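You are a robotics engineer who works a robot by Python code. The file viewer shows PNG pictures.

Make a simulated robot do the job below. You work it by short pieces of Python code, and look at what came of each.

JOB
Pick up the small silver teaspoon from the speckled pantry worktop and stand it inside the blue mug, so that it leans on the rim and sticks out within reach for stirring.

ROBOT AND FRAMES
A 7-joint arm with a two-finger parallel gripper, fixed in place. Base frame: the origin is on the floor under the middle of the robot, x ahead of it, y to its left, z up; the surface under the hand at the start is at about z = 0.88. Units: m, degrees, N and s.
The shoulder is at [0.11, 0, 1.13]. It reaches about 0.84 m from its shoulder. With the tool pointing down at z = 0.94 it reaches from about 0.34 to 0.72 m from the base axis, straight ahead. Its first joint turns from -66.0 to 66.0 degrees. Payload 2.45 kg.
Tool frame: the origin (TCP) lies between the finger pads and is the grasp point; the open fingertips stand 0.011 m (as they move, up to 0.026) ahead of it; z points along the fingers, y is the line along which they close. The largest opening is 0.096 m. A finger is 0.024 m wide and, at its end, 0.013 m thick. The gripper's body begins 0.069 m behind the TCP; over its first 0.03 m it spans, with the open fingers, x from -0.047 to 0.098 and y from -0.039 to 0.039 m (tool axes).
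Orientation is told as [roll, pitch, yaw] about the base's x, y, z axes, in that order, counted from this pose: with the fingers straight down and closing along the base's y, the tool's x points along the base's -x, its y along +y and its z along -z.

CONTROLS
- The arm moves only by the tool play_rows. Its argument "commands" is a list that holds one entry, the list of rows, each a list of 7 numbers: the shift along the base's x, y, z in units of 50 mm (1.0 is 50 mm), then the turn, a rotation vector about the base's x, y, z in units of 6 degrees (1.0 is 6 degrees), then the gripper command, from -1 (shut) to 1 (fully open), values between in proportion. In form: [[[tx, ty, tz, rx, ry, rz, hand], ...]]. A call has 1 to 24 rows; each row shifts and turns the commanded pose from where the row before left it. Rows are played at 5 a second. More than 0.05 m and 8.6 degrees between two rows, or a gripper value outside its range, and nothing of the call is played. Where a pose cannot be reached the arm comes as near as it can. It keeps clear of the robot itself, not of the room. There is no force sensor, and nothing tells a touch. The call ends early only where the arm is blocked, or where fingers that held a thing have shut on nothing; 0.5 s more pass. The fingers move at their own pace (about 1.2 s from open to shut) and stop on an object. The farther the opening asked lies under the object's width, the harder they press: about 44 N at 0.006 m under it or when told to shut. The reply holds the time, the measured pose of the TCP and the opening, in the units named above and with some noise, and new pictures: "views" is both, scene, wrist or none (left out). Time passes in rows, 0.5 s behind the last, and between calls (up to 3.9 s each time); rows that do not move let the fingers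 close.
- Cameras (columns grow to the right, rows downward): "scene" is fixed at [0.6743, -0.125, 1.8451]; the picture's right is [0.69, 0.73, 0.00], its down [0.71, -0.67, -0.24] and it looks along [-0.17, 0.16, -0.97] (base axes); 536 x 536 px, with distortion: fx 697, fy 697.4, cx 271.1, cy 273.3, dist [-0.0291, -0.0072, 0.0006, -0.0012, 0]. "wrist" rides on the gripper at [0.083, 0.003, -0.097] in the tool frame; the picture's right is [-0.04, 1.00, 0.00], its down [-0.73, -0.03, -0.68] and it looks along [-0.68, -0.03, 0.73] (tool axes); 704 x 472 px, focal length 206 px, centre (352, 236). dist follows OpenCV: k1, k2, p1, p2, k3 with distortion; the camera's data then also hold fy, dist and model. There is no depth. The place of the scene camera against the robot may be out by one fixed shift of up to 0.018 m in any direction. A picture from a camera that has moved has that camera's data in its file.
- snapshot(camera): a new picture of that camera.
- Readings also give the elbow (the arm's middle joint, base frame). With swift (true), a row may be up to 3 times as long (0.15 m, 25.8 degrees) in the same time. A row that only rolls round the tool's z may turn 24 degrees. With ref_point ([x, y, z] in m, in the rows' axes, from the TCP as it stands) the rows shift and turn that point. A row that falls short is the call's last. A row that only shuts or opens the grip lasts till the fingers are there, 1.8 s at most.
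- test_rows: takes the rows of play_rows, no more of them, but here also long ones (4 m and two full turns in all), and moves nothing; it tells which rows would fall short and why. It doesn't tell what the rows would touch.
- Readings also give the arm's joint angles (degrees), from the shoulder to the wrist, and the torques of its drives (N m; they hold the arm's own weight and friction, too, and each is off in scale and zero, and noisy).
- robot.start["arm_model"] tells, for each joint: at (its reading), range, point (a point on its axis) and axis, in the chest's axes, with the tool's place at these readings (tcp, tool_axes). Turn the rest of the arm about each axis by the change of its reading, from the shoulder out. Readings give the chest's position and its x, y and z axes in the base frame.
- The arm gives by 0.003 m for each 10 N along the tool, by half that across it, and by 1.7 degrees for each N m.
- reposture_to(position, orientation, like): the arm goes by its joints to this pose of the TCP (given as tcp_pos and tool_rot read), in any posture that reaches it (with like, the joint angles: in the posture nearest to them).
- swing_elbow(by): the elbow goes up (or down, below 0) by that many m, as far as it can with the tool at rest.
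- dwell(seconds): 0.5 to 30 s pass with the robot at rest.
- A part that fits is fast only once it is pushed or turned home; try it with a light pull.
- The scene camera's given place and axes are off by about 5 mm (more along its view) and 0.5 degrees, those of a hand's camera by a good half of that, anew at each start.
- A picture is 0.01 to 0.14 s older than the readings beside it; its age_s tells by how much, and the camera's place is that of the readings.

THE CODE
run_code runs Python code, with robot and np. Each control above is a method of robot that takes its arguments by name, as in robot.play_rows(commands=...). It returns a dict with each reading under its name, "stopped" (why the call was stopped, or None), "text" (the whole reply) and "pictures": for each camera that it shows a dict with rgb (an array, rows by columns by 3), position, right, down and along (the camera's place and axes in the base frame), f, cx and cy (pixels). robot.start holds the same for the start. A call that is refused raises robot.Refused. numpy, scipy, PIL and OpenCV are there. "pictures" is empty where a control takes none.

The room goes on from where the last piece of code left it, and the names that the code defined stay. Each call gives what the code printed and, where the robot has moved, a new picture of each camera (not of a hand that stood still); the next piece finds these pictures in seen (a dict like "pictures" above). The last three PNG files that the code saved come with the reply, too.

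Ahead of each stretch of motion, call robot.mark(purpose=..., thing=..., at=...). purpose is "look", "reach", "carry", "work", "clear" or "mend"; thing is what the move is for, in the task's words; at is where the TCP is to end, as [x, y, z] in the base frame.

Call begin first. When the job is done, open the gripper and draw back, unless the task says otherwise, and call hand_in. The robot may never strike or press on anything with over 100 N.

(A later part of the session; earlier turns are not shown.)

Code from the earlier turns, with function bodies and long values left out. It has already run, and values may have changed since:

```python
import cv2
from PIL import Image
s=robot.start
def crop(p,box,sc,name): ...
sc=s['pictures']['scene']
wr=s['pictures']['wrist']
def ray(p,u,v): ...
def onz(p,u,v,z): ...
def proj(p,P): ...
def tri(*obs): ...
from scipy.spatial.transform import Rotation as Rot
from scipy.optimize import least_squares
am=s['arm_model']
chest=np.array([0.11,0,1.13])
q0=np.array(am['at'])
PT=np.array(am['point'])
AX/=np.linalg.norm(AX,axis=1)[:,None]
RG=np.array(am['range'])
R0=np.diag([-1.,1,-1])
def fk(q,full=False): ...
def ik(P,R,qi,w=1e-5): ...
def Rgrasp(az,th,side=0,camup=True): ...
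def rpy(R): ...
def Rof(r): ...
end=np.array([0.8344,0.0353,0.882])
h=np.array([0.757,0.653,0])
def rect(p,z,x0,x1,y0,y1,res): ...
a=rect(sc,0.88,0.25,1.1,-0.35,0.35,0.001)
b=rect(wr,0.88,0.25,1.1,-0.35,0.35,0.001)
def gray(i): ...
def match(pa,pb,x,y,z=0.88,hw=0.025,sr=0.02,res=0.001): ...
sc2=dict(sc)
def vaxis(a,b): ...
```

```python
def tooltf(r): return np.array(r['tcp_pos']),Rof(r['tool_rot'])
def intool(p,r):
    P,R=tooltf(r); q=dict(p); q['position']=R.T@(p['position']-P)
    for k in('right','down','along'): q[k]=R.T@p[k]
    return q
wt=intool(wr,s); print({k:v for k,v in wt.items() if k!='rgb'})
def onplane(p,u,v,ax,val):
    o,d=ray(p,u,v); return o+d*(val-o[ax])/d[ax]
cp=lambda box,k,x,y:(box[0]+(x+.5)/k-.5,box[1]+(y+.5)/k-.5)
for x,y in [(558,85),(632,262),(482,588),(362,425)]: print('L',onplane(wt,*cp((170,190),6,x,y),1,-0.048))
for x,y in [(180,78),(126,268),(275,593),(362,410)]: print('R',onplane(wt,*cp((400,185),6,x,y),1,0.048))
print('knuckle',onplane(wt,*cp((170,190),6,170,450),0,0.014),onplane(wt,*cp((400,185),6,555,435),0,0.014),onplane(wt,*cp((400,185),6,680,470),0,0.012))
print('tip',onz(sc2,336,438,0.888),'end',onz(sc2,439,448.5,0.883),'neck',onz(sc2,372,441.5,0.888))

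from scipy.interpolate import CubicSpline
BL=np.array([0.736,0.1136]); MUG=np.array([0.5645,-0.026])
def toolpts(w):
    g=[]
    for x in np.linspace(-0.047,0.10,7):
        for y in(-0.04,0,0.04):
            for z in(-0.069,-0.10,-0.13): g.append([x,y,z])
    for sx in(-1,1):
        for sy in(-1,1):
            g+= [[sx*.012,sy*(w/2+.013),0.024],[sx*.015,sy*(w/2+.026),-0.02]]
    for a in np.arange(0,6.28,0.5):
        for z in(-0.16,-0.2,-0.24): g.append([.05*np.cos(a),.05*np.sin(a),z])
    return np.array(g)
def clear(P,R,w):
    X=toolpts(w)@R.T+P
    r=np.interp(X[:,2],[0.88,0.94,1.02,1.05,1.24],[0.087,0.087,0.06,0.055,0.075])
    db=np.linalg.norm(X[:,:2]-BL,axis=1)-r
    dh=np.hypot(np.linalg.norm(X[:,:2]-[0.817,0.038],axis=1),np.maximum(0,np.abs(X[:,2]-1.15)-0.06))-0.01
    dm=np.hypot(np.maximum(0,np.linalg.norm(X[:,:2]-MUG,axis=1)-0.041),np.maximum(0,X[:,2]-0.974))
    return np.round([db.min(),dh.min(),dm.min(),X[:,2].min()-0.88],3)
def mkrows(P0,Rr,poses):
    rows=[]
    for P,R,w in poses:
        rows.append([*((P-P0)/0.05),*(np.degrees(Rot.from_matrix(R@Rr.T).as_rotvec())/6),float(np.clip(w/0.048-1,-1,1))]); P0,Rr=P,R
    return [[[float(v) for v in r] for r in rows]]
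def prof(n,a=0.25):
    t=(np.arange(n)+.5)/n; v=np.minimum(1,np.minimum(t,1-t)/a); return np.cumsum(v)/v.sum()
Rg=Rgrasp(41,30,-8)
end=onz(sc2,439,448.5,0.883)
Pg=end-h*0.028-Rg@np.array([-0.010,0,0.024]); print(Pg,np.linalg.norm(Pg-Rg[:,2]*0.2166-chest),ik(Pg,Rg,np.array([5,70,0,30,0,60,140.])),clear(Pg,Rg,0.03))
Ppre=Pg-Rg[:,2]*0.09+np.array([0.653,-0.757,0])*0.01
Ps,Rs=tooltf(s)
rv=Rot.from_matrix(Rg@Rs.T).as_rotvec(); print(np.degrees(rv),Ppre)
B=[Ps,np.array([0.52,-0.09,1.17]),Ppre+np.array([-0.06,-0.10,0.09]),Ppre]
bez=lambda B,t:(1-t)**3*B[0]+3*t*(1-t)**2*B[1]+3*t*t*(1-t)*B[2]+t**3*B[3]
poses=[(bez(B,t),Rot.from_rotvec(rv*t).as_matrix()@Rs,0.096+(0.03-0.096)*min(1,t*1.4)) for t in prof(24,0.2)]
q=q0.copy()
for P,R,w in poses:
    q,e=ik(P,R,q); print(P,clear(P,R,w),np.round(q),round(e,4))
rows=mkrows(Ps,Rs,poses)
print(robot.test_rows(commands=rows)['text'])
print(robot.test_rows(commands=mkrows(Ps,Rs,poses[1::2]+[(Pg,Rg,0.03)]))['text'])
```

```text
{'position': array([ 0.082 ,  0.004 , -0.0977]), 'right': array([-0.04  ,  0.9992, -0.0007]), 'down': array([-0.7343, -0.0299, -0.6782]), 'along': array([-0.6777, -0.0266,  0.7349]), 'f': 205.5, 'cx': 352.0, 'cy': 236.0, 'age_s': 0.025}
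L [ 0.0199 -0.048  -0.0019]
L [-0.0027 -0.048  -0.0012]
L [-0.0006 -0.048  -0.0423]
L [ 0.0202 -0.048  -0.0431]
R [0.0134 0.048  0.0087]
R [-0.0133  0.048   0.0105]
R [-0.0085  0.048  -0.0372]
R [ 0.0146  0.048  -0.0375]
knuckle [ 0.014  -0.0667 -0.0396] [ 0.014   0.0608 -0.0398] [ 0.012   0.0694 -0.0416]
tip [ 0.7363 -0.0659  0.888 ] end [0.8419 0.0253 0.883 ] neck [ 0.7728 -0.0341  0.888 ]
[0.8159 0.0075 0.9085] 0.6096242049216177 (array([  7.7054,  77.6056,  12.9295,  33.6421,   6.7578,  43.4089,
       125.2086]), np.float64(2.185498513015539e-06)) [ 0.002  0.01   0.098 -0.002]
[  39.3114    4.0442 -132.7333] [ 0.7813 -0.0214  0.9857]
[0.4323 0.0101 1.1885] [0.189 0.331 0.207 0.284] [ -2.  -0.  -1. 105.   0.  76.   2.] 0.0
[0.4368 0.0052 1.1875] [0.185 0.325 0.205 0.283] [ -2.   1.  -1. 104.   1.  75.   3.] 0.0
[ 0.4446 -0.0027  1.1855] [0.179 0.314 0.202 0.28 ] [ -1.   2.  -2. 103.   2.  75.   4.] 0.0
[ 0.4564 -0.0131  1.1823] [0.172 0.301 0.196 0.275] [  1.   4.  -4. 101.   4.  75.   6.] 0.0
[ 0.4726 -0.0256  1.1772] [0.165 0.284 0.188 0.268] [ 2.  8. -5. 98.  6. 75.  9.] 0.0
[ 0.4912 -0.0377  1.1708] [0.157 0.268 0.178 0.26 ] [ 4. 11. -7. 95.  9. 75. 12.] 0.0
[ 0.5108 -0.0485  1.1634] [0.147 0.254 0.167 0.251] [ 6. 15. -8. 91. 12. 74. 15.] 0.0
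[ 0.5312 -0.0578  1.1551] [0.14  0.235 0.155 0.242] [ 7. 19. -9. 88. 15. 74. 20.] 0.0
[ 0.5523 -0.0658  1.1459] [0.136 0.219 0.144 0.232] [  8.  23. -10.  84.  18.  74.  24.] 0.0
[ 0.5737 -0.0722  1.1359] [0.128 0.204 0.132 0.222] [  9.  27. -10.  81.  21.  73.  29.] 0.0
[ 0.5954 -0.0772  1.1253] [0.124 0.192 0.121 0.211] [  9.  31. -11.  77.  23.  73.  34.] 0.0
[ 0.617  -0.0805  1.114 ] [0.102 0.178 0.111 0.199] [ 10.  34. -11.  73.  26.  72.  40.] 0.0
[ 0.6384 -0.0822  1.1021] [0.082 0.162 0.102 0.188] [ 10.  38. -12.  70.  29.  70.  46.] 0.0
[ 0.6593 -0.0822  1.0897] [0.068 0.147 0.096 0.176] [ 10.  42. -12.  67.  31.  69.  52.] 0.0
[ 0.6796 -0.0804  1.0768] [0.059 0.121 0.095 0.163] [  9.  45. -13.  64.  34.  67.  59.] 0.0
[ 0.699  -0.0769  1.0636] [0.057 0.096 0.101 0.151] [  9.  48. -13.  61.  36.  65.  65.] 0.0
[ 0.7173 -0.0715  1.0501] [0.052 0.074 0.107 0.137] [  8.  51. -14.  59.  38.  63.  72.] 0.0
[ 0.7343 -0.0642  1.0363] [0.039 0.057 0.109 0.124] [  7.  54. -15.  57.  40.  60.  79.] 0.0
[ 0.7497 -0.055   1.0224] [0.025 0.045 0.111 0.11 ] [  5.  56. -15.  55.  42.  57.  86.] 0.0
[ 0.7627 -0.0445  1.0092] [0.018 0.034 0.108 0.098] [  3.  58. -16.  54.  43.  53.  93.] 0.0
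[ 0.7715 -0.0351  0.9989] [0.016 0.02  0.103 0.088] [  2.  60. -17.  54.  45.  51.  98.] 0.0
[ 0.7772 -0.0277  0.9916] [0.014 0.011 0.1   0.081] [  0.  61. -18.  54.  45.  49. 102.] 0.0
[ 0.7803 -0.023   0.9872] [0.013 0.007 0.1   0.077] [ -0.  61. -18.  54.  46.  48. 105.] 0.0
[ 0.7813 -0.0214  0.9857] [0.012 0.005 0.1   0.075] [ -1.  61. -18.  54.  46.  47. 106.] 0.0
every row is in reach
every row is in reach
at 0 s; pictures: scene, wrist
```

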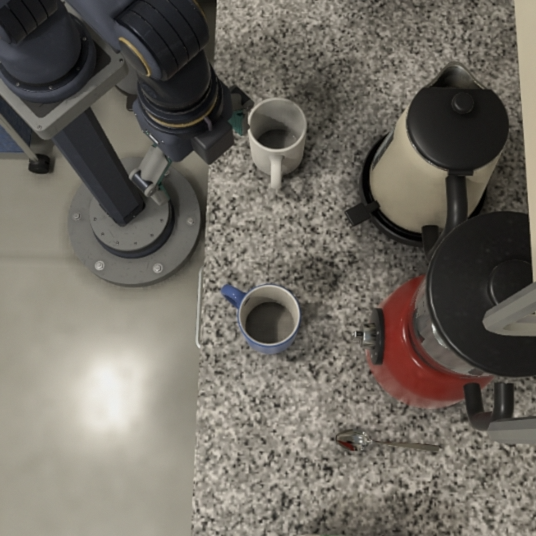

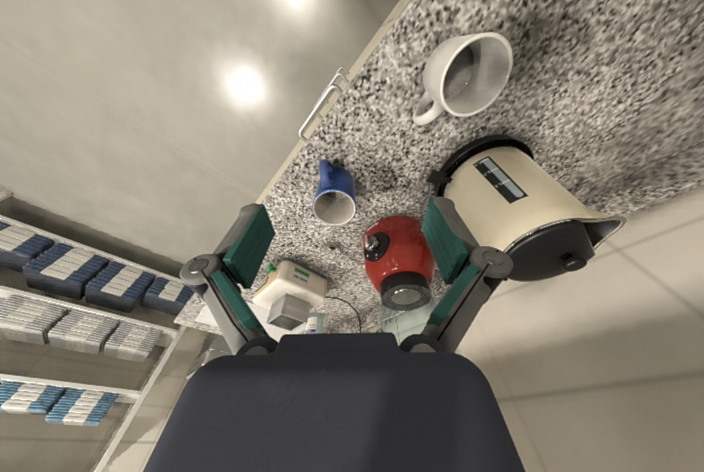

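```python
n=np.array([0.653,-0.757,0]);Z=np.array([0,0,1.])
for th in (33,36,39):
  for side in (0,-3):
    R=Rgrasp(41,th,side);P=end-h*0.026-R@np.array([-0.010,0,0.024])
    print(th,side,P,round(np.linalg.norm(P-R[:,2]*0.2166-chest),4),clear(P,R,0.026))
Rg=Rgrasp(41,36,0);Pg=end-h*0.026-Rg@np.array([-0.010,0,0.024])
Ppre=Pg-0.06*h+0.055*Z+0.015*n
rv=Rot.from_matrix(Rg@Rs.T).as_rotvec(); print(np.degrees(rv),Ppre)
B=[Ps,np.array([0.53,-0.08,1.16]),Ppre+np.array([-0.055,-0.085,0.08]),Ppre]
poses=[(bez(B,t),Rot.from_rotvec(rv*t).as_matrix()@Rs,0.096+(0.026-0.096)*min(1,t*1.4)) for t in prof(24,0.2)]
q=q0.copy()
for P,R,w in poses:
    q,e=ik(P,R,q); print(P,clear(P,R,w),np.round(q),round(e,4))
rows=mkrows(Ps,Rs,poses)
print(robot.test_rows(commands=rows)['text'])
print(robot.test_rows(commands=mkrows(Ps,Rs,poses[1::2]+[(Pg,Rg,0.03)]))['text'])
for az in (50,65,80):
    Rm=Rgrasp(az,90,0);hh=Rm[:,2];Pm=np.r_[MUG,0.985]+hh*0.03-Rm@np.array([-0.010,0,0.024])
    print(az,robot.test_rows(commands=mkrows(Ps,Rs,poses[1::2]+[(Pg,Rg,0.03),(Ppre,Rg,0),(Ppre+[-0.04,-0.05,0.08],Rgrasp(50,50),0),(Pm+Z*0.11+hh*0.03,Rm,0),(Pm,Rm,0)]))['text'])
```

```text
33 0 [0.8187 0.0052 0.9086] 0.6251 [0.01  0.014 0.106 0.002]
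33 -3 [0.8178 0.0062 0.9085] 0.6172 [0.008 0.015 0.101 0.001]
36 0 [0.8177 0.0044 0.9083] 0.6185 [0.011 0.018 0.101 0.002]
36 -3 [0.8168 0.0054 0.9083] 0.6107 [0.008 0.019 0.097 0.   ]
39 0 [0.8167 0.0035 0.9079] 0.6123 [0.011 0.025 0.097 0.002]
39 -3 [0.8159 0.0045 0.9079] 0.6047 [0.008 0.026 0.093 0.   ]
[  43.3111   16.1933 -133.2978] [ 0.7821 -0.0462  0.9633]
[0.4324 0.0102 1.1883] [0.189 0.33  0.207 0.284] [ -2.  -0.  -1. 104.   0.  76.   2.] 0.0
[0.4374 0.0058 1.1868] [0.184 0.323 0.204 0.282] [ -2.   1.  -1. 104.   1.  76.   3.] 0.0
[ 0.446  -0.0014  1.184 ] [0.177 0.312 0.199 0.278] [ -1.   3.  -2. 102.   2.  76.   4.] 0.0
[ 0.4587 -0.0112  1.1794] [0.168 0.297 0.192 0.272] [  1.   6.  -4. 100.   4.  76.   6.] 0.0
[ 0.4759 -0.0231  1.1725] [0.16  0.278 0.181 0.263] [ 3.  9. -5. 97.  7. 76.  9.] 0.0
[ 0.4954 -0.035   1.1641] [0.153 0.26  0.169 0.253] [ 4. 14. -7. 93. 10. 76. 12.] 0.0
[ 0.5157 -0.0459  1.1547] [0.142 0.245 0.156 0.242] [ 6. 18. -8. 89. 13. 77. 15.] 0.0
[ 0.5367 -0.0558  1.1442] [0.136 0.229 0.143 0.231] [ 8. 22. -9. 85. 16. 77. 19.] 0.0
[ 0.5581 -0.0646  1.133 ] [0.133 0.213 0.13  0.219] [ 9. 27. -9. 81. 20. 77. 24.] 0.0
[ 0.5797 -0.0722  1.121 ] [0.127 0.199 0.117 0.207] [ 10.  31. -10.  76.  23.  78.  28.] 0.0
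[ 0.6015 -0.0785  1.1084] [0.12  0.189 0.105 0.194] [ 11.  36. -10.  72.  26.  78.  34.] 0.0
[ 0.623  -0.0835  1.0952] [0.102 0.175 0.095 0.181] [ 12.  40. -10.  68.  29.  77.  39.] 0.0
[ 0.6442 -0.087   1.0817] [0.088 0.163 0.087 0.168] [ 13.  44. -11.  63.  32.  77.  45.] 0.0
[ 0.6648 -0.089   1.0678] [0.08  0.143 0.083 0.155] [ 13.  49. -11.  59.  35.  76.  52.] 0.0
[ 0.6847 -0.0894  1.0538] [0.079 0.12  0.086 0.142] [ 14.  52. -11.  55.  38.  75.  58.] 0.0
[ 0.7036 -0.0882  1.0396] [0.083 0.101 0.096 0.129] [ 14.  56. -11.  52.  40.  73.  65.] 0.0
[ 0.7213 -0.0851  1.0254] [0.079 0.088 0.106 0.115] [ 13.  59. -11.  49.  42.  71.  72.] 0.0
[ 0.7377 -0.0803  1.0114] [0.068 0.081 0.108 0.102] [ 13.  62. -12.  47.  44.  68.  78.] 0.0
[ 0.7525 -0.0735  0.9975] [0.061 0.073 0.112 0.089] [ 12.  64. -12.  46.  46.  65.  85.] 0.0
[ 0.7647 -0.0653  0.9849] [0.057 0.061 0.108 0.077] [ 11.  65. -12.  45.  48.  61.  91.] 0.0
[ 0.773  -0.0577  0.9753] [0.056 0.049 0.103 0.068] [ 10.  66. -12.  46.  50.  58.  95.] 0.0
[ 0.7783 -0.0515  0.9686] [0.055 0.04  0.1   0.062] [  9.  67. -13.  47.  51.  55.  98.] 0.0
[ 0.7812 -0.0475  0.9646] [0.051 0.035 0.099 0.058] [  8.  67. -13.  47.  51.  54. 100.] 0.0
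[ 0.7821 -0.0462  0.9633] [0.05  0.033 0.098 0.057] [  8.  67. -13.  47.  52.  53. 101.] 0.0
every row is in reach
every row is in reach
50 every row is in reach
65 every row is in reach
80 every row is in reach
at 0 s; pictures: scene, wrist
```

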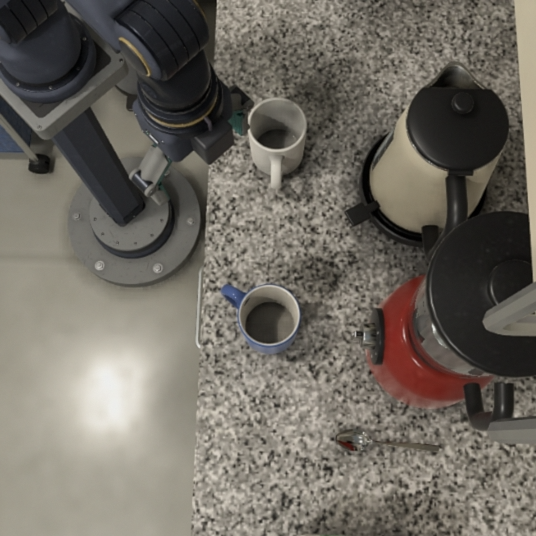

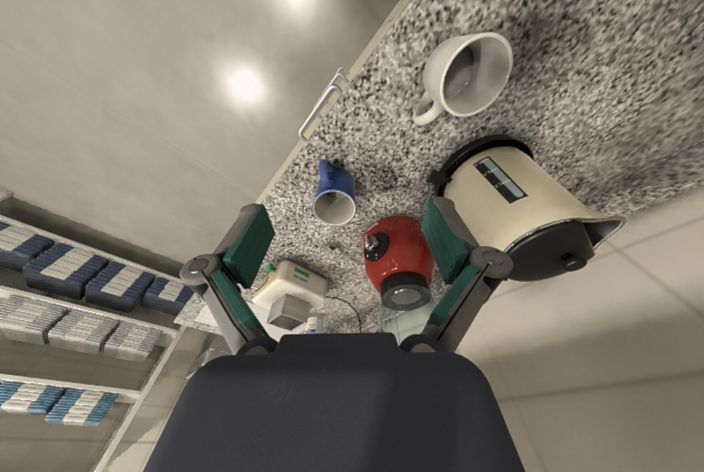

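```python
robot.mark(purpose="reach",thing="small silver teaspoon",at=[float(v) for v in Pg])
r1=robot.play_rows(commands=rows,views="both"); print(r1['text'])
Pc,Rc=poses[-1][0],poses[-1][1]
crop(r1['pictures']['wrist'],(0,0,704,472),2,'a.png');crop(r1['pictures']['scene'],(236,286,536,536),4,'b.png')
```

```text
time: 5.1
tcp_pos: [0.7825, -0.0478, 0.9638]
tool_rot: [-0.2, 35.8, -139.1]
gripper_width: 0.0263
joint angles: [7.9, 67.4, -12.9, 46.4, 51.3, 53.8, 101.6]
joint torques: [-0.27, -16.42, 0.14, -5.24, 0.64, -0.21, -0.04]
elbow: [0.4136, -0.0491, 1.2276]
joints allow a turn about the tool's z of: [70.0, -300.0]
chest position: [0.1099, -0.0005, 1.1307]
chest axes: [[1.0, 0.0, 0.0], [0.0, 1.0, 0.0], [0.0, 0.0, 1.0]]
at 5 s; pictures: scene, wrist, a.png, b.png
```

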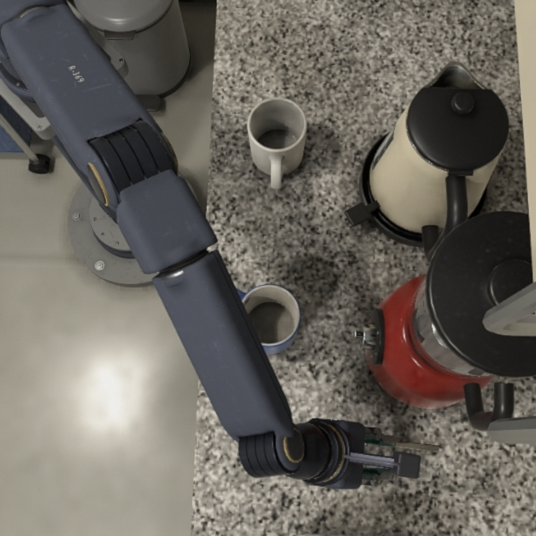

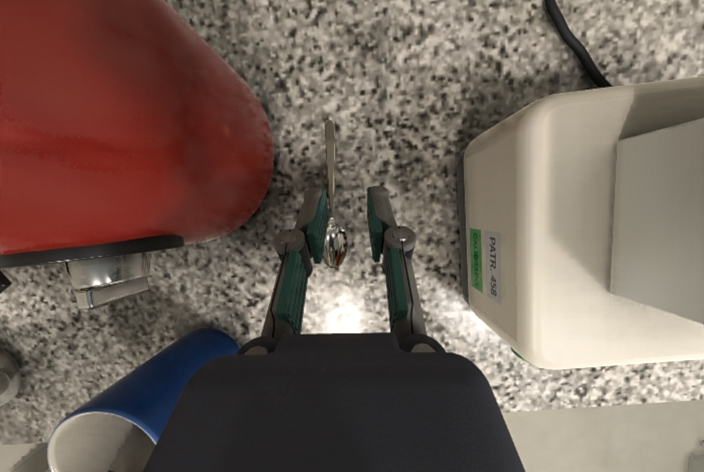

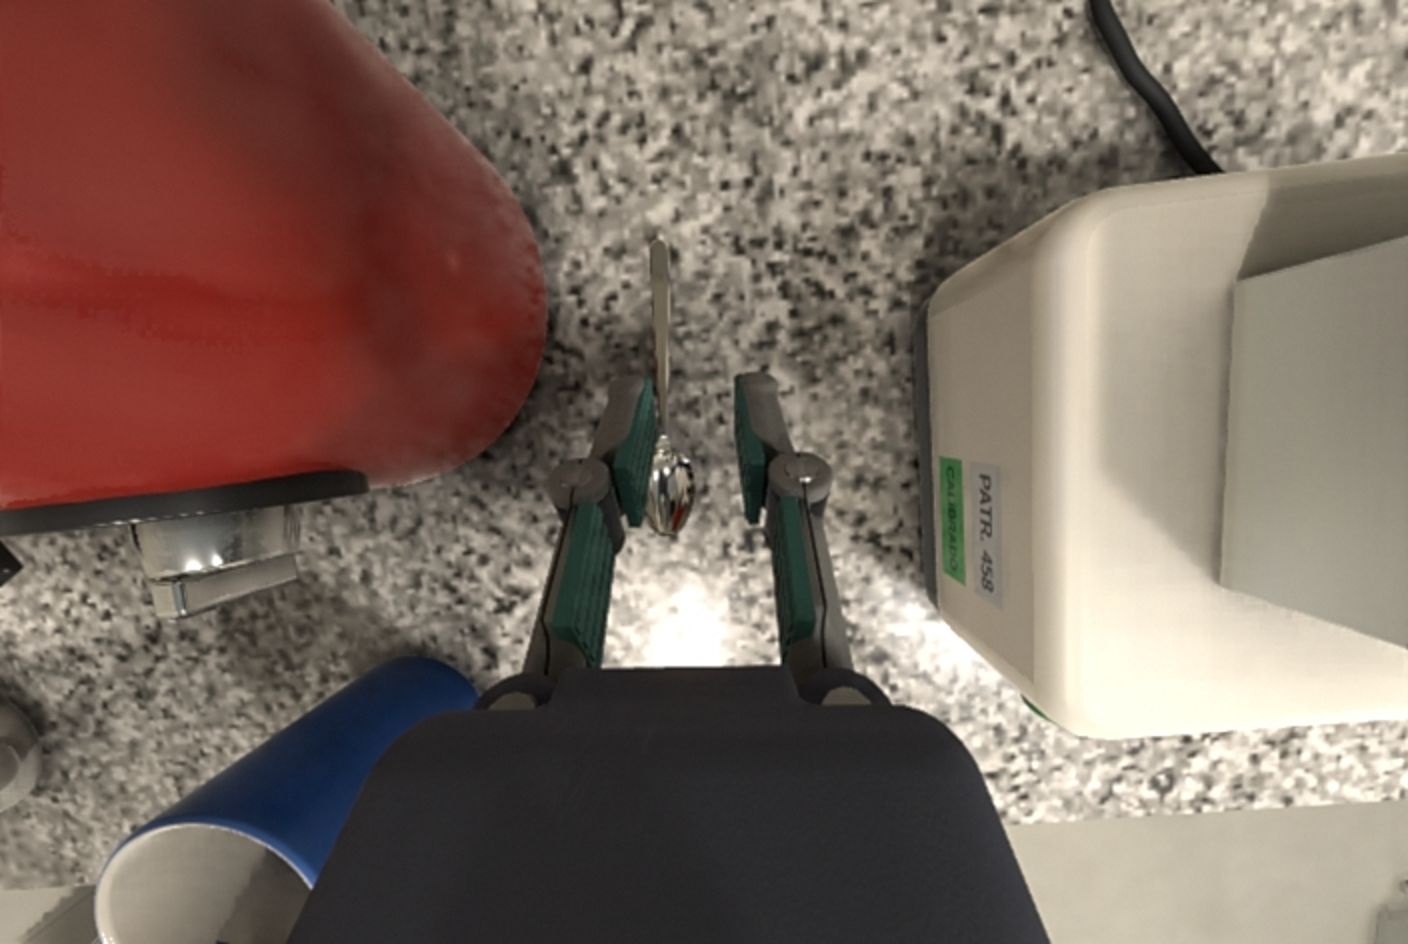

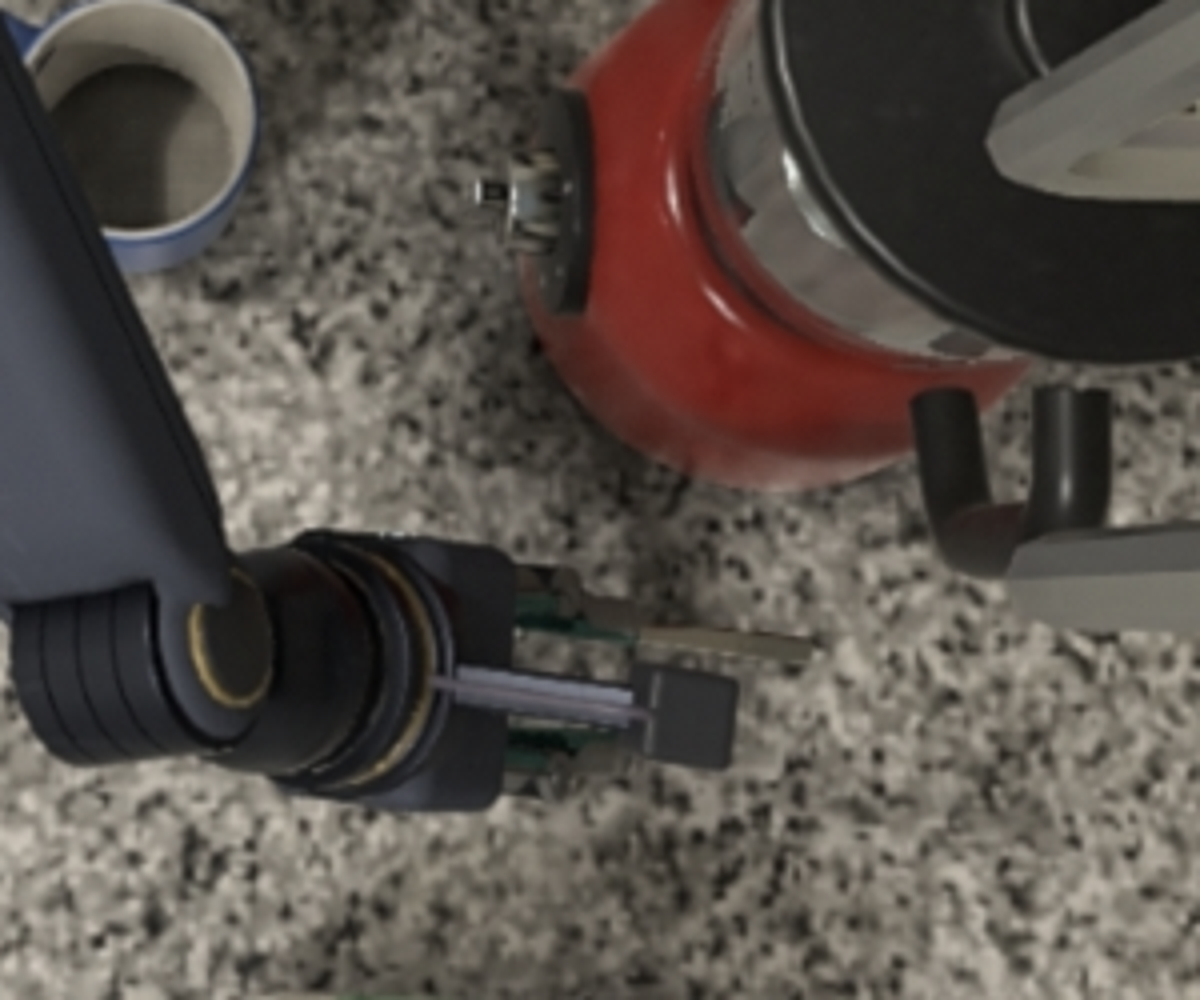

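```python
def avgsnap(cam,N=8):
    rs=[robot.snapshot(camera=cam) for _ in range(N)]
    p=dict(rs[0]['pictures'][cam])
    p['rgb']=np.mean([r['pictures'][cam]['rgb'] for r in rs],0).round().astype(np.uint8)
    for k in('position','right','down','along'): p[k]=np.mean([r['pictures'][cam][k] for r in rs],0)
    if 'tcp_pos' in rs[0]:
        T=np.array([r['tcp_pos'] for r in rs]); print(cam,T.mean(0),T.std(0),np.mean([r['tool_rot'] for r in rs],0),np.std([r['pictures'][cam]['position'] for r in rs],0),rs[-1]['time'],rs[-1]['gripper_width'])
        p['P']=T.mean(0); p['R']=Rot.from_matrix([Rof(r['tool_rot']) for r in rs]).mean().as_matrix()
    return p
w1=avgsnap('wrist'); s1=avgsnap('scene')
print(Pc,fk(r1['joint angles'])[0])
for p,r in((wr,s),(r1['pictures']['wrist'],r1)):
    t=intool(p,r);print(t['position'],t['along'],t['right'])
crop(w1,(270,100,430,290),6,'a.png')
```

```text
[ 0.7821 -0.0462  0.9633] [ 0.7825 -0.0474  0.9629]
[ 0.082   0.004  -0.0977] [-0.6777 -0.0266  0.7349] [-0.04    0.9992 -0.0007]
[ 0.0832  0.0025 -0.0976] [-0.6772 -0.0277  0.7353] [-0.0416  0.9992 -0.0008]
at 5 s; pictures: a.png
```

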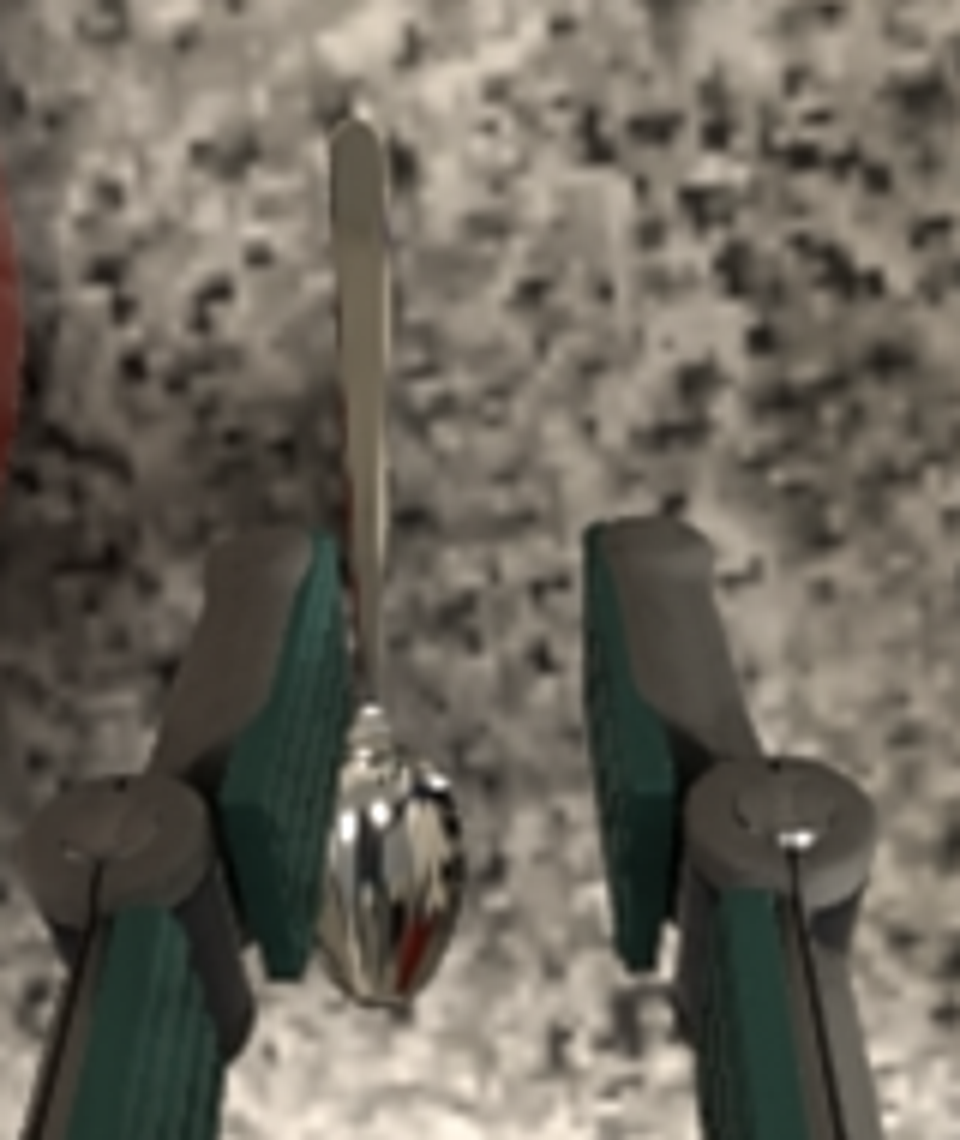

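```python
rr=robot.snapshot(camera='wrist'); print(rr.keys(),rr['text'],rr['pictures']['wrist']['position'],w1['position'],r1['pictures']['wrist']['position'])
def inside(p,P,m=12):
    uv=proj(p,P)[0];H,W=p['rgb'].shape[:2]
    return (np.array(P)-p['position'])@p['along']>0.03 and m<uv[0]<W-m and m<uv[1]<H-m
def allmatch(pa,pb,step=0.025,thr=0.88):
    out=[]
    for x in np.arange(0.2,1.05,step):
        for y in np.arange(-0.3,0.5,step):
            if x+y<0.44 or not inside(pa,[x,y,.88]) or not inside(pb,[x,y,.88]): continue
            c,P=match(pa,pb,x,y,hw=0.014,sr=0.012)
            if P is not None and c>thr and gray(rect(pa,.88,x-.014,x+.014,y-.014,y+.014,.002)).mean()>70: out.append([*proj(pa,[x,y,.88])[0],*proj(pb,P)[0],x,y,P[0]-x,P[1]-y,c])
    return np.array(out)
M0=allmatch(sc2,wr);M1=allmatch(sc2,w1)
for M in(M0,M1): print(len(M),np.median(M[:,6:],0),np.percentile(M[:,6:8],[10,90],axis=0))
def Rc_(p): 
    U,_,Vt=np.linalg.svd(np.stack([p['right'],p['down'],p['along']],1));return U@Vt
def adj(p,dt,dr,Rt=np.eye(3)):
    q=dict(p);q['position']=p['position']+Rt@dt
    R=Rot.from_rotvec(Rt@dr).as_matrix()@Rc_(p)
    q['right'],q['down'],q['along']=R.T;return q
views=[(wr,Rof(s['tool_rot']),M0),(w1,Rof(r1['tool_rot']),M1)]
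wt=intool(w1,r1); wt['position']=np.array([0.083,0.003,-0.0972])
# pad corners: (pixel, side, xsign, front?, state)
pads=[]
for (x,y),xs,fr in zip([(558,85),(632,262),(482,588),(362,425)],(1,-1,-1,1),(1,1,0,0)): pads.append((cp((170,190),6,x,y),-1,xs,fr,0))
for (x,y),xs,fr in zip([(180,78),(126,268),(275,593),(362,410)],(1,-1,-1,1),(1,1,0,0)): pads.append((cp((400,185),6,x,y),1,xs,fr,0))
for (x,y),sd,xs,fr in [((335,535),-1,1,1),((302,980),-1,-1,0),((266,803),-1,1,0),((583,525),1,1,1),((622,970),1,-1,0),((627,795),1,1,0)]: pads.append((cp((270,100),6,x,y),sd,xs,fr,1))
def rays(p,uv):
    if 'dist' in p:
        K=np.array([[p['f'],0,p['cx']],[0,p['fy'],p['cy']],[0,0,1]]);xy=cv2.undistortPoints(uv[:,None].astype(float).copy(),K,np.array(p['dist']))[:,0]
    else: xy=(uv-[p['cx'],p['cy']])/p['f']
    return np.c_[xy,np.ones(len(xy))]@np.stack([p['right'],p['down'],p['along']])
def unpack(x):
    S=adj(sc,x[0:3],x[3:6]);V=[adj(adj(p,x[6:9],x[9:12],R),x[20+6*i:23+6*i],x[23+6*i:26+6*i]) for i,(p,R,M) in enumerate(views)]
    return S,V,0.88+x[12],adj(wt,x[6:9],x[9:12])
def res(x,usepads=1):
    S,V,zt,W=unpack(x);r=[]
    for v,(p,R,M) in zip(V,views):
        d=rays(S,M[:,:2]);X=S['position']+d*((zt-S['position'][2])/d[:,2])[:,None]
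        r.append(((proj(v,X)-M[:,2:4])/0.3).ravel())
    for uv,sd,xs,fr,st in pads:
        zt_=(0.011+x[13],0.0245+x[14])[st];hw=(0.048+x[15],0.0131+x[16])[st]
        X=[xs*(0.012+x[17] if fr else 0.012+x[19]),sd*hw,zt_-(0 if fr else 0.044+x[18])]
        r.append(usepads*(proj(W,X)[0]-uv)/0.6)
    sg=np.r_[[.012]*3,[.009]*3,[.003]*3,[.005]*3,.005,.0006,.002,.0005,.0005,.001,.003,.001,([.0005]*3+[.0015]*3)*len(views)]
    return np.concatenate(r+[x/sg])
for up in(0,1):
    o=least_squares(res,np.zeros(20+6*len(views)),loss='cauchy',f_scale=2.5,x_scale=0.001,args=(up,))
    sd=np.sqrt(np.diag(np.linalg.inv(o.jac.T@o.jac)))
    print(o.x,'\n',sd[:20],np.median(np.abs(o.fun)))
S,V,zt,W=unpack(o.x)
print(o.fun[-32-26:-32])
```

```text
dict_keys(['stopped', 'text', 'taken', 'pictures']) taken [ 0.7922 -0.0431  1.0916] [ 0.7922 -0.0431  1.0916] [ 0.7922 -0.0431  1.0916]
147 [ 0.0011 -0.0003  0.9652] [[-0.0007 -0.0011]
 [ 0.0031  0.0003]]
57 [-0.0031  0.0086  0.9509] [[-0.0075  0.0064]
 [ 0.0022  0.0106]]
[ 0.0071 -0.0006 -0.0078 -0.0045 -0.0011 -0.0038 -0.0031  0.0025  0.
 -0.0006 -0.0025  0.0006  0.0059 -0.     -0.     -0.     -0.      0.
  0.     -0.     -0.      0.      0.0001  0.0003 -0.0011  0.0007 -0.
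 -0.     -0.0001  0.0011 -0.0002 -0.0004] 
 [0.0019 0.0019 0.0034 0.002  0.0019 0.0031 0.0011 0.0009 0.0026 0.0015
 0.0014 0.0029 0.0027 0.0006 0.002  0.0005 0.0005 0.001  0.003  0.001 ] 0.09882878126996768
[ 0.0097 -0.0005 -0.0164 -0.0038 -0.0005 -0.0051 -0.0063  0.0036  0.0072
 -0.0006 -0.0014  0.0016 -0.0012 -0.0002  0.0015  0.0006  0.0013 -0.0006
 -0.0016 -0.001  -0.0001 -0.0001 -0.0001  0.0001 -0.0012  0.0006  0.0001
  0.0001  0.0001  0.0007  0.0002 -0.0009] 
 [0.0018 0.0017 0.0027 0.0019 0.0018 0.0018 0.0008 0.0002 0.0013 0.0012
 0.0014 0.0018 0.0013 0.0006 0.0006 0.0005 0.0002 0.0003 0.0006 0.0002] 0.1234667993841036
[-1.8742 -0.2956  0.4271  1.5238  1.7256 -0.5307  1.3089 -0.0192  3.5791
 -1.9503 -0.9689  0.0662 -2.1991  0.6093 -3.8621 -0.744   1.6597  0.3385
  0.6143  0.7108  2.9736 -0.9559 -0.8605  0.5984 -0.3238 -0.3679]
at 5 s; pictures: none, as the robot has not moved
```

```python
al=wt['along']
def res(x,usepads=1):
    S,V,zt,W=unpack(x);r=[]
    for v,(p,R,M) in zip(V,views):
        d=rays(S,M[:,:2]);X=S['position']+d*((zt-S['position'][2])/d[:,2])[:,None]
        r.append(((proj(v,X)-M[:,2:4])/0.1).ravel())
    for uv,sd,xs,fr,st in pads:
        zt_=(0.011+x[13],0.025+x[13]+x[14])[st];hw=(0.048+x[15],0.0131+x[15]+x[16])[st]
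        X=[xs*(0.012+x[17] if fr else 0.012+x[19]),sd*hw,zt_-(0 if fr else 0.044+x[18])]
        r.append(usepads*(proj(W,X)[0]-uv)/1.0)
    sg=np.r_[[.012]*3,[.009]*3,[.003]*3,[.005]*3,.003,.0015,.001,.0015,.0004,.001,.003,.001,([.0005]*3+[.0015]*3)*len(views)]
    xx=x.copy(); xx[6:9]=x[6:9]-0.5*al*(al@x[6:9])
    return np.concatenate(r+[xx/sg])
for off in (0,-0.5):
    for p in (wr,w1,wt): p['cx']=352+off;p['cy']=236+off
    for up in(0,1):
        o=least_squares(res,np.zeros(20+6*len(views)),loss='soft_l1',f_scale=2.5,x_scale=0.001,args=(up,))
        print(off,up,o.cost,o.x[:20])
S,V,zt,W=unpack(o.x)
print(zt,o.fun[-32-26:-32])
e1=cp((270,100),6,358,108);t1=cp((270,100),6,385,1007);n1=cp((270,100),6,372,712)
es=cp((320,390),7,846,412);ts=cp((320,390),7,112,338);ns=cp((320,390),7,365,362)
for a,b in((es,e1),(ts,t1),(ns,n1)): print(tri((S,*a),(V[1],*b)),onz(S,*a,0.885),onz(V[1],*b,0.885))
ims=[rect(p,zt,0.715,0.875,-0.08,0.06,0.0003) for p in(S,V[0],V[1])]
Image.fromarray(np.hstack(ims)).save('a.png')
```

```text
0 0 387.1106159766976 [ 0.0081 -0.0002 -0.011  -0.0044 -0.0013 -0.0045 -0.0042  0.0031  0.0036
 -0.0008 -0.0025  0.0012  0.0023 -0.     -0.     -0.     -0.     -0.
  0.     -0.    ]
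0 1 400.2022563799164 [ 0.0089 -0.     -0.0131 -0.0044 -0.0013 -0.0053 -0.005   0.0037  0.0057
 -0.001  -0.0022  0.0017  0.0002 -0.0001  0.0013  0.0014 -0.     -0.0003
 -0.0009 -0.0008]
-0.5 0 376.93533670055433 [ 0.0093  0.0041 -0.01   -0.009  -0.0001 -0.0016 -0.0036  0.0022  0.0039
  0.0007 -0.0022 -0.0005  0.0025 -0.     -0.      0.      0.      0.
 -0.      0.    ]
-0.5 1 391.2473725529881 [ 0.0102  0.004  -0.012  -0.0089 -0.     -0.0044 -0.0047  0.0035  0.0063
 -0.0003 -0.0021  0.0017 -0.0002  0.0003  0.0013  0.0014 -0.     -0.0003
 -0.0009 -0.0007]
0.8798010684468546 [-1.1083 -0.183   0.5183  0.8985  1.2545 -0.4554  0.8536 -0.1177  2.0947
 -1.1359 -0.6241  0.0966 -1.1583  0.2928 -2.2485 -0.4688  1.1902  0.458
  0.5967  0.5302  1.6638 -0.58   -0.6244  0.6401 -0.2318 -0.0922]
(array([0.8447, 0.0293, 0.8795]), [0.000211529757221904, 0.00021152975722173742]) [0.8436 0.0285 0.885 ] [0.8435 0.0272 0.885 ]
(array([ 0.7375, -0.0625,  0.8906]), [0.00011256496155445108, 0.00011256496155458087]) [ 0.7378 -0.0621  0.885 ] [ 0.7359 -0.0631  0.885 ]
(array([ 0.7735, -0.0314,  0.891 ]), [0.00022620863184930965, 0.0002262086318493515]) [ 0.7741 -0.0306  0.885 ] [ 0.7729 -0.0312  0.885 ]
at 5 s; pictures: a.png
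```

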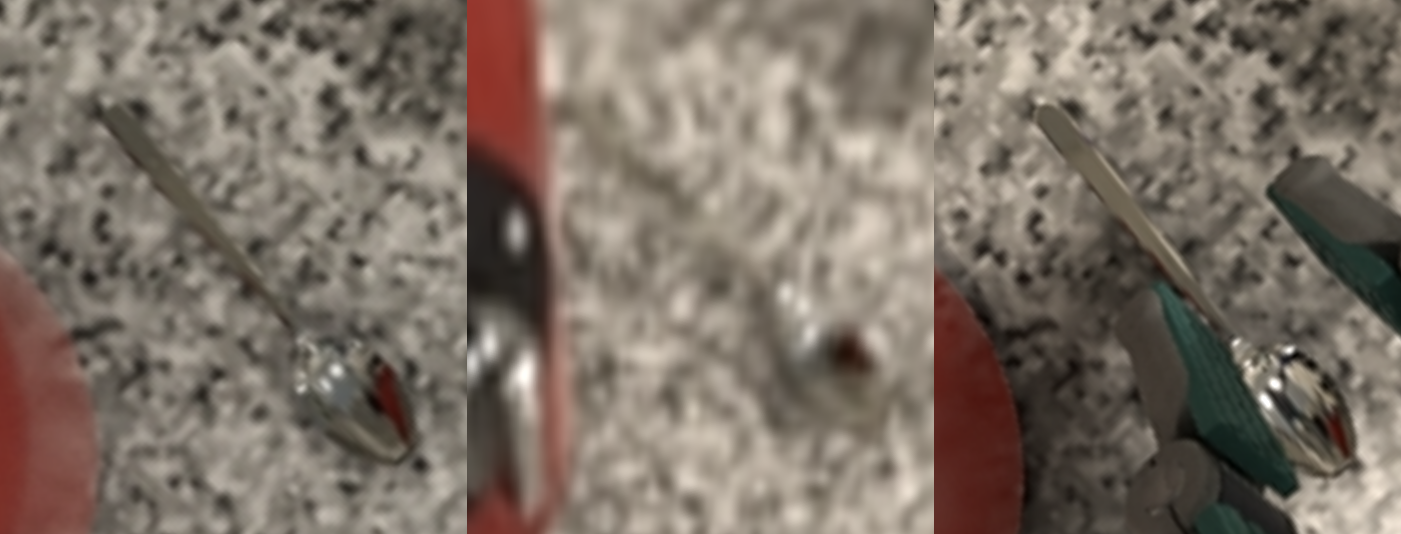

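```python
end=np.array([0.8440,0.0283,0.88]);az=40.4
h=np.array([np.cos(np.radians(az)),np.sin(np.radians(az)),0]);n=np.array([h[1],-h[0],0])
corner=np.array([-0.012,0,0.026])
Rg=Rgrasp(az,36,-2);Pg=end-h*0.034-Rg@corner
print(Pg,np.linalg.norm(Pg-Rg[:,2]*0.2166-chest),clear(Pg,Rg,0.026),ik(Pg,Rg,np.array(r1['joint angles'])))
def slerp(Ra,Rb,t): return Rot.from_rotvec(Rot.from_matrix(Rb@Ra.T).as_rotvec()*t).as_matrix()@Ra
P2=Pg+Z*0.009
B=[Pc,Pc+0.025*h+0.009*n-0.012*Z,P2-0.008*h+0.018*Z,P2]
poses=[(bez(B,t),slerp(Rc,Rg,t),0.026) for t in prof(7,0.35)]
rows=mkrows(Pc,Rc,poses)
t=robot.test_rows(commands=mkrows(Pc,Rc,poses+[(Pg-0.003*Z,Rg,0.026)]))['text'];print(t)
if 'every row' in t:
    robot.mark(purpose="reach",thing="small silver teaspoon",at=[float(v) for v in Pg])
    r2=robot.play_rows(commands=rows,views="both"); print(r2['text'])
    Pc,Rc=poses[-1][:2];print(Pc,rpy(Rc),fk(r2['joint angles'])[0])
    w2=avgsnap('wrist');s2=avgsnap('scene');w2['cx']=351.5;w2['cy']=235.5
    crop(w2,(270,140,430,340),5,'a.png');crop(s2,(286,336,536,536),4,'b.png')
```

```text
[0.8132 0.0034 0.9081] 0.6086961850821345 [0.008 0.023 0.094 0.001] (array([  3.1083,  78.339 , -13.9379,  34.4604,  50.9397,  48.9075,
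       107.7749]), np.float64(2.139798848515571e-06))
every row is in reach
time: 6.9
tcp_pos: [0.8139, 0.0029, 0.918]
tool_rot: [2.3, 36.1, -138.0]
gripper_width: 0.0263
joint angles: [3.3, 77.8, -13.8, 33.8, 50.2, 50.1, 108.5]
joint torques: [0.2, -17.15, 0.39, -5.31, 0.7, -0.27, -0.09]
elbow: [0.429, -0.0261, 1.1706]
joints allow a turn about the tool's z of: [60.0, -300.0]
chest position: [0.1099, -0.0005, 1.1307]
chest axes: [[1.0, 0.0, 0.0], [0.0, 1.0, 0.0], [0.0, 0.0, 1.0]]
[0.8132 0.0034 0.9171] [   2.4716   35.9746 -138.1475] [0.8137 0.0034 0.9169]
at 7 s; pictures: scene, wrist, a.png, b.png
```

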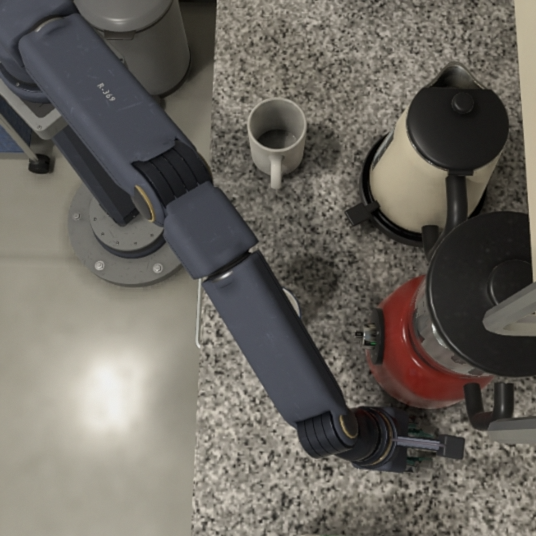

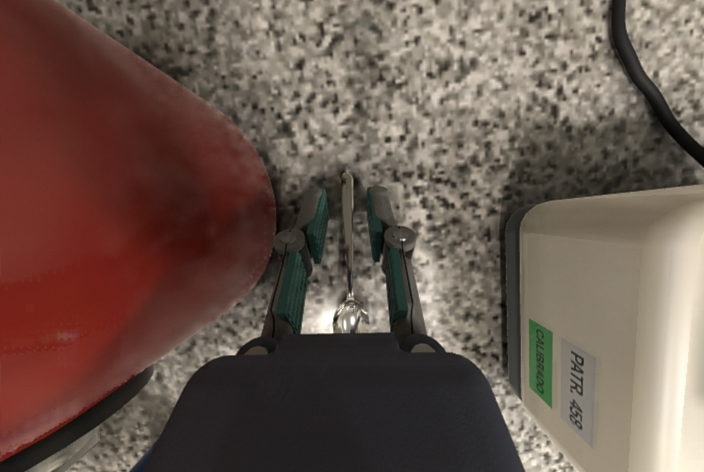

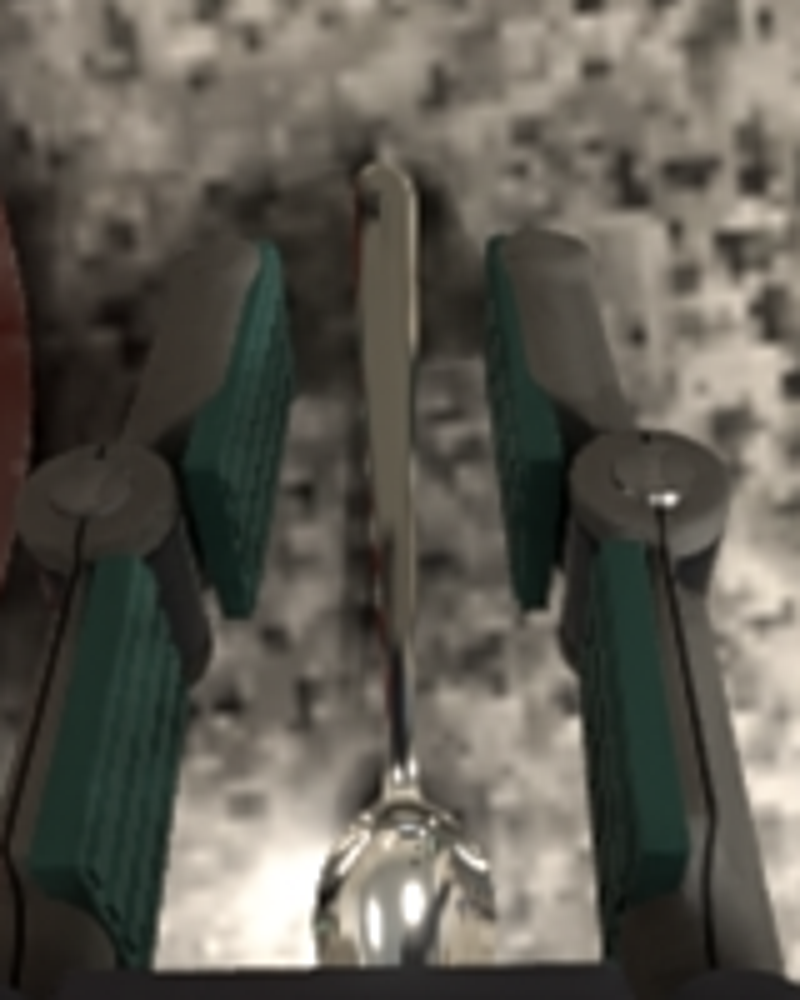

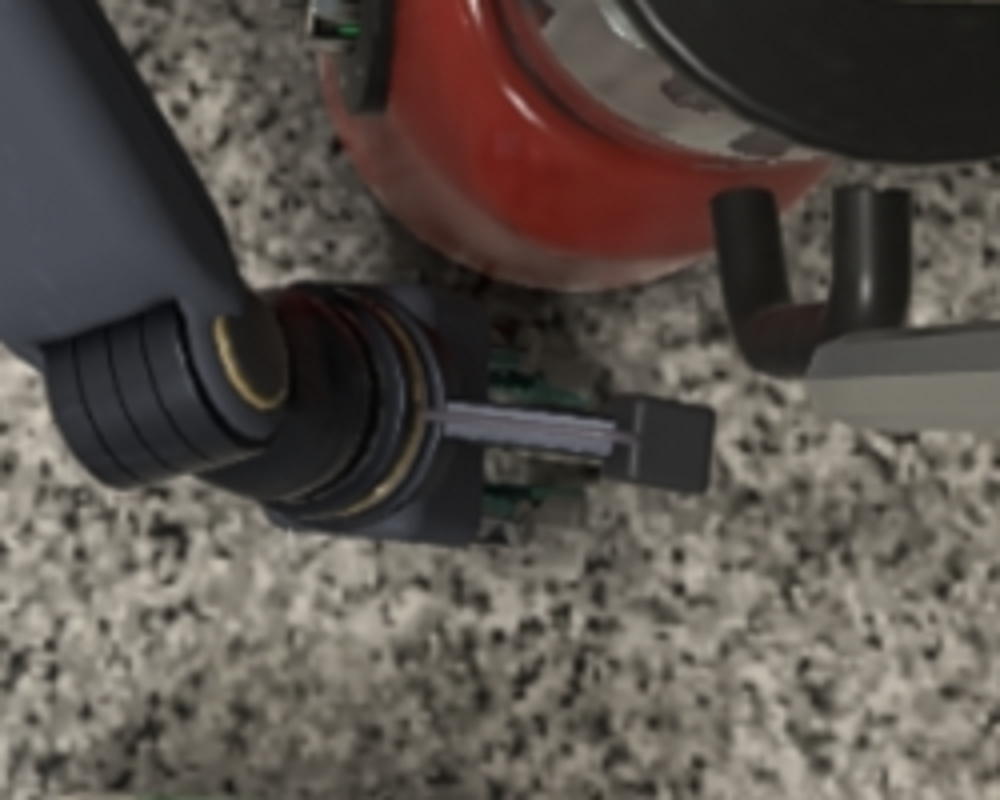

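```python
xo=o.x.copy();R2=Rof(r2['tool_rot'])
V2=adj(w2,xo[6:9],xo[9:12],R2)
M0=allmatch(S,V[0],0.025);M1=allmatch(S,V[1],0.015);M2=allmatch(S,V2,0.015)
for M in(M0,M1,M2): print(len(M),np.median(M[:,6:],0),np.percentile(M[:,6:8],[10,90],axis=0).ravel())
views=[(wr,Rof(s['tool_rot']),M0),(w1,Rof(r1['tool_rot']),M1),(w2,R2,M2)]
pads+= [(cp((270,140),5,296,372),-1,-1,1,1),(cp((270,140),5,485,365),1,-1,1,1)]
for up in(0,1):
    o=least_squares(res,np.r_[xo,np.zeros(6)],loss='cauchy',f_scale=2.5,x_scale=0.001,args=(up,))
    S,V,zt,W=unpack(o.x)
    print(up,o.cost,o.x,zt,V[2]['position'][2]-zt)
print(o.fun[-38-32:-38])
print('pad corners',[onplane(W,*pads[i][0],1,pads[i][1]*(0.0131+o.x[15]+o.x[16])) for i in(8,11,14,15)])
print('pad corners',[onplane(W,*pads[i][0],1,pads[i][1]*(0.048+o.x[15])) for i in(0,1,4,5)])
print('end',tri((V[1],*cp((270,100),6,358,120)),(V[2],*cp((270,140),5,384,164))))
print('neck',tri((V[1],*cp((270,100),6,372,755)),(V[2],*cp((270,140),5,402,795))))
print('lowcorner',Pc+Rc@corner,proj(V[2],Pc+Rc@corner))
print([ (onz(V[2],*cp((270,140),5,x,y),0.884)-end)@np.stack([h,n],1) for x,y in[(358,250),(419,250),(364,380),(417,380),(376,560),(416,560)]])
ims=[rect(p,zt,0.745,0.875,-0.05,0.06,0.00025) for p in(S,V[1],V[2])]
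Image.fromarray(np.hstack(ims)).save('a.png')
```

```text
154 [-0.0001 -0.      0.9814] [-0.0002 -0.0001 -0.      0.0001]
167 [ 0.0001 -0.      0.9705] [-0.0001 -0.0001  0.0003  0.    ]
66 [ 0.0009 -0.0005  0.9598] [ 0.0007 -0.0007  0.0013 -0.0002]
0 178.13323758428658 [ 0.0105  0.0035 -0.0092 -0.0087  0.0012 -0.0019 -0.0035  0.0019  0.0031
  0.     -0.0026 -0.0002  0.0029  0.     -0.      0.     -0.     -0.
  0.      0.     -0.      0.      0.0001 -0.0005  0.0004  0.0003  0.0007
 -0.0002 -0.0003  0.0001  0.0005  0.0003 -0.0006  0.0002  0.0001 -0.0006
 -0.0001 -0.0008] 0.8829360824325786 0.1580505662846562
1 197.61422427873455 [ 0.0116  0.0033 -0.0119 -0.0087  0.0012 -0.0054 -0.0049  0.0034  0.006
 -0.0016 -0.0026  0.0026 -0.0003  0.0006  0.0016  0.0014 -0.0001 -0.0009
 -0.0002 -0.0008 -0.0001 -0.0004  0.0001 -0.002   0.0005 -0.0005  0.0006
 -0.     -0.0002 -0.0001  0.0002 -0.0001 -0.0006  0.0004  0.0001 -0.0009
 -0.0003 -0.0012] 0.879744092813284 0.15813998339842605
[-0.0434  0.2154 -1.167  -1.5357  0.4077  1.2432  1.0403 -0.0715  0.3455
 -0.1313  2.071  -2.7465 -0.3077  0.1225 -0.8078  0.3101 -1.8783 -0.5569
  1.458   0.1572  0.8689  0.2374  1.3483 -0.7066 -0.7476  0.2679 -0.4152
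 -0.4623 -1.0545  1.5839  1.1678  1.5047]
pad corners [array([ 0.0066, -0.0144,  0.0342]), array([0.0025, 0.0144, 0.0415]), array([-0.0138, -0.0144,  0.0327]), array([-0.0201,  0.0144,  0.0411])]
pad corners [array([ 0.0111, -0.0494,  0.0117]), array([-0.0131, -0.0494,  0.0122]), array([0.0107, 0.0494, 0.012 ]), array([-0.0154,  0.0494,  0.0138])]
end (array([0.8434, 0.0267, 0.8815]), [6.153032094055612e-05, 6.153032094098599e-05])
neck (array([ 0.7677, -0.0362,  0.8801]), [0.0007584416554773611, 0.0007584416554776175])
lowcorner [0.8181 0.0063 0.889 ] [[346.5737 216.8286]]
[array([-0.0141, -0.0034]), array([-0.0144,  0.0056]), array([-0.0331, -0.0032]), array([-0.0334,  0.0047]), array([-0.0604, -0.0023]), array([-0.0606,  0.0038])]
at 7 s; pictures: a.png
```

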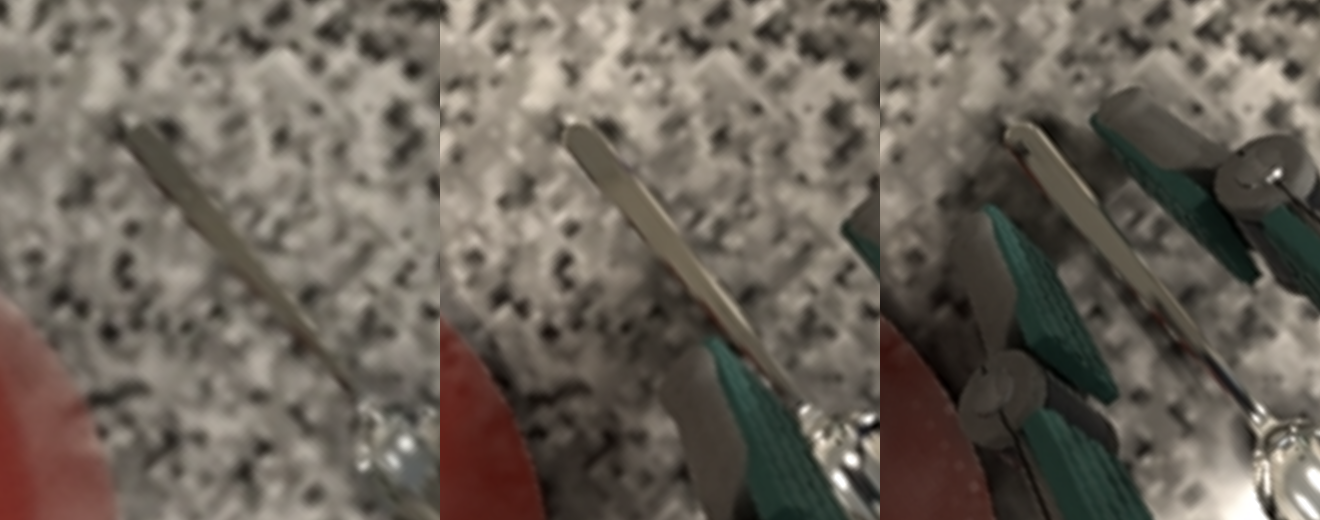

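```python
P3=Pg+n*0.0003-Z*0.0003
poses=[(Pc+(P3-Pc)*t,Rg,0.026) for t in (0.35,0.7,0.92,1)]
r3=robot.play_rows(commands=mkrows(Pc,Rc,poses),views="both"); print(r3['text'])
Pc,Rc=poses[-1][:2];print(Pc,rpy(Rc),fk(r3['joint angles'])[0])
w3=avgsnap('wrist');w3['cx']=351.5;w3['cy']=235.5
crop(w3,(270,140,430,340),5,'a.png')
def pnp(w,r,step=0.015):
    Rt=Rof(r['tool_rot']);v=adj(w,o.x[6:9],o.x[9:12],Rt);M=allmatch(S,v,step)
    d=rays(S,M[:,:2]);X=S['position']+d*((zt-S['position'][2])/d[:,2])[:,None]
    f=least_squares(lambda x:(proj(adj(v,x[:3],x[3:]),X)-M[:,2:4]).ravel()/0.1,np.zeros(6),loss='cauchy',x_scale=0.001)
    v=adj(v,f.x[:3],f.x[3:]);R=Rc_(v)@Rc_(W).T;P=v['position']-R@W['position']
    return v,P,R,len(M)
for w,r in((w2,r2),(w3,r3)):
    v,P,R,k=pnp(w,r);print(k,P,rpy(R),P+R@corner)
```

```text
time: 7.8
tcp_pos: [0.8134, 0.0035, 0.909]
tool_rot: [2.2, 36.1, -137.9]
gripper_width: 0.0267
joint angles: [3.5, 78.7, -13.5, 33.4, 50.4, 49.5, 108.0]
joint torques: [-0.14, -14.87, 0.37, -4.95, 0.52, -0.36, -0.11]
elbow: [0.4324, -0.0251, 1.166]
joints allow a turn about the tool's z of: [60.0, -300.0]
chest position: [0.1098, -0.0005, 1.1307]
chest axes: [[1.0, 0.0, 0.0001], [0.0, 1.0, 0.0], [-0.0001, 0.0, 1.0]]
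[0.8134 0.0032 0.9078] [   2.4716   35.9746 -138.1475] [0.8141 0.0026 0.9095]
66 [0.8138 0.0026 0.9181] [   2.2651   36.011  -137.9257] [0.8186 0.0056 0.89  ]
63 [0.8137 0.0025 0.9097] [   2.2348   36.0779 -137.9224] [0.8185 0.0055 0.8816]
at 8 s; pictures: scene, wrist, a.png
```

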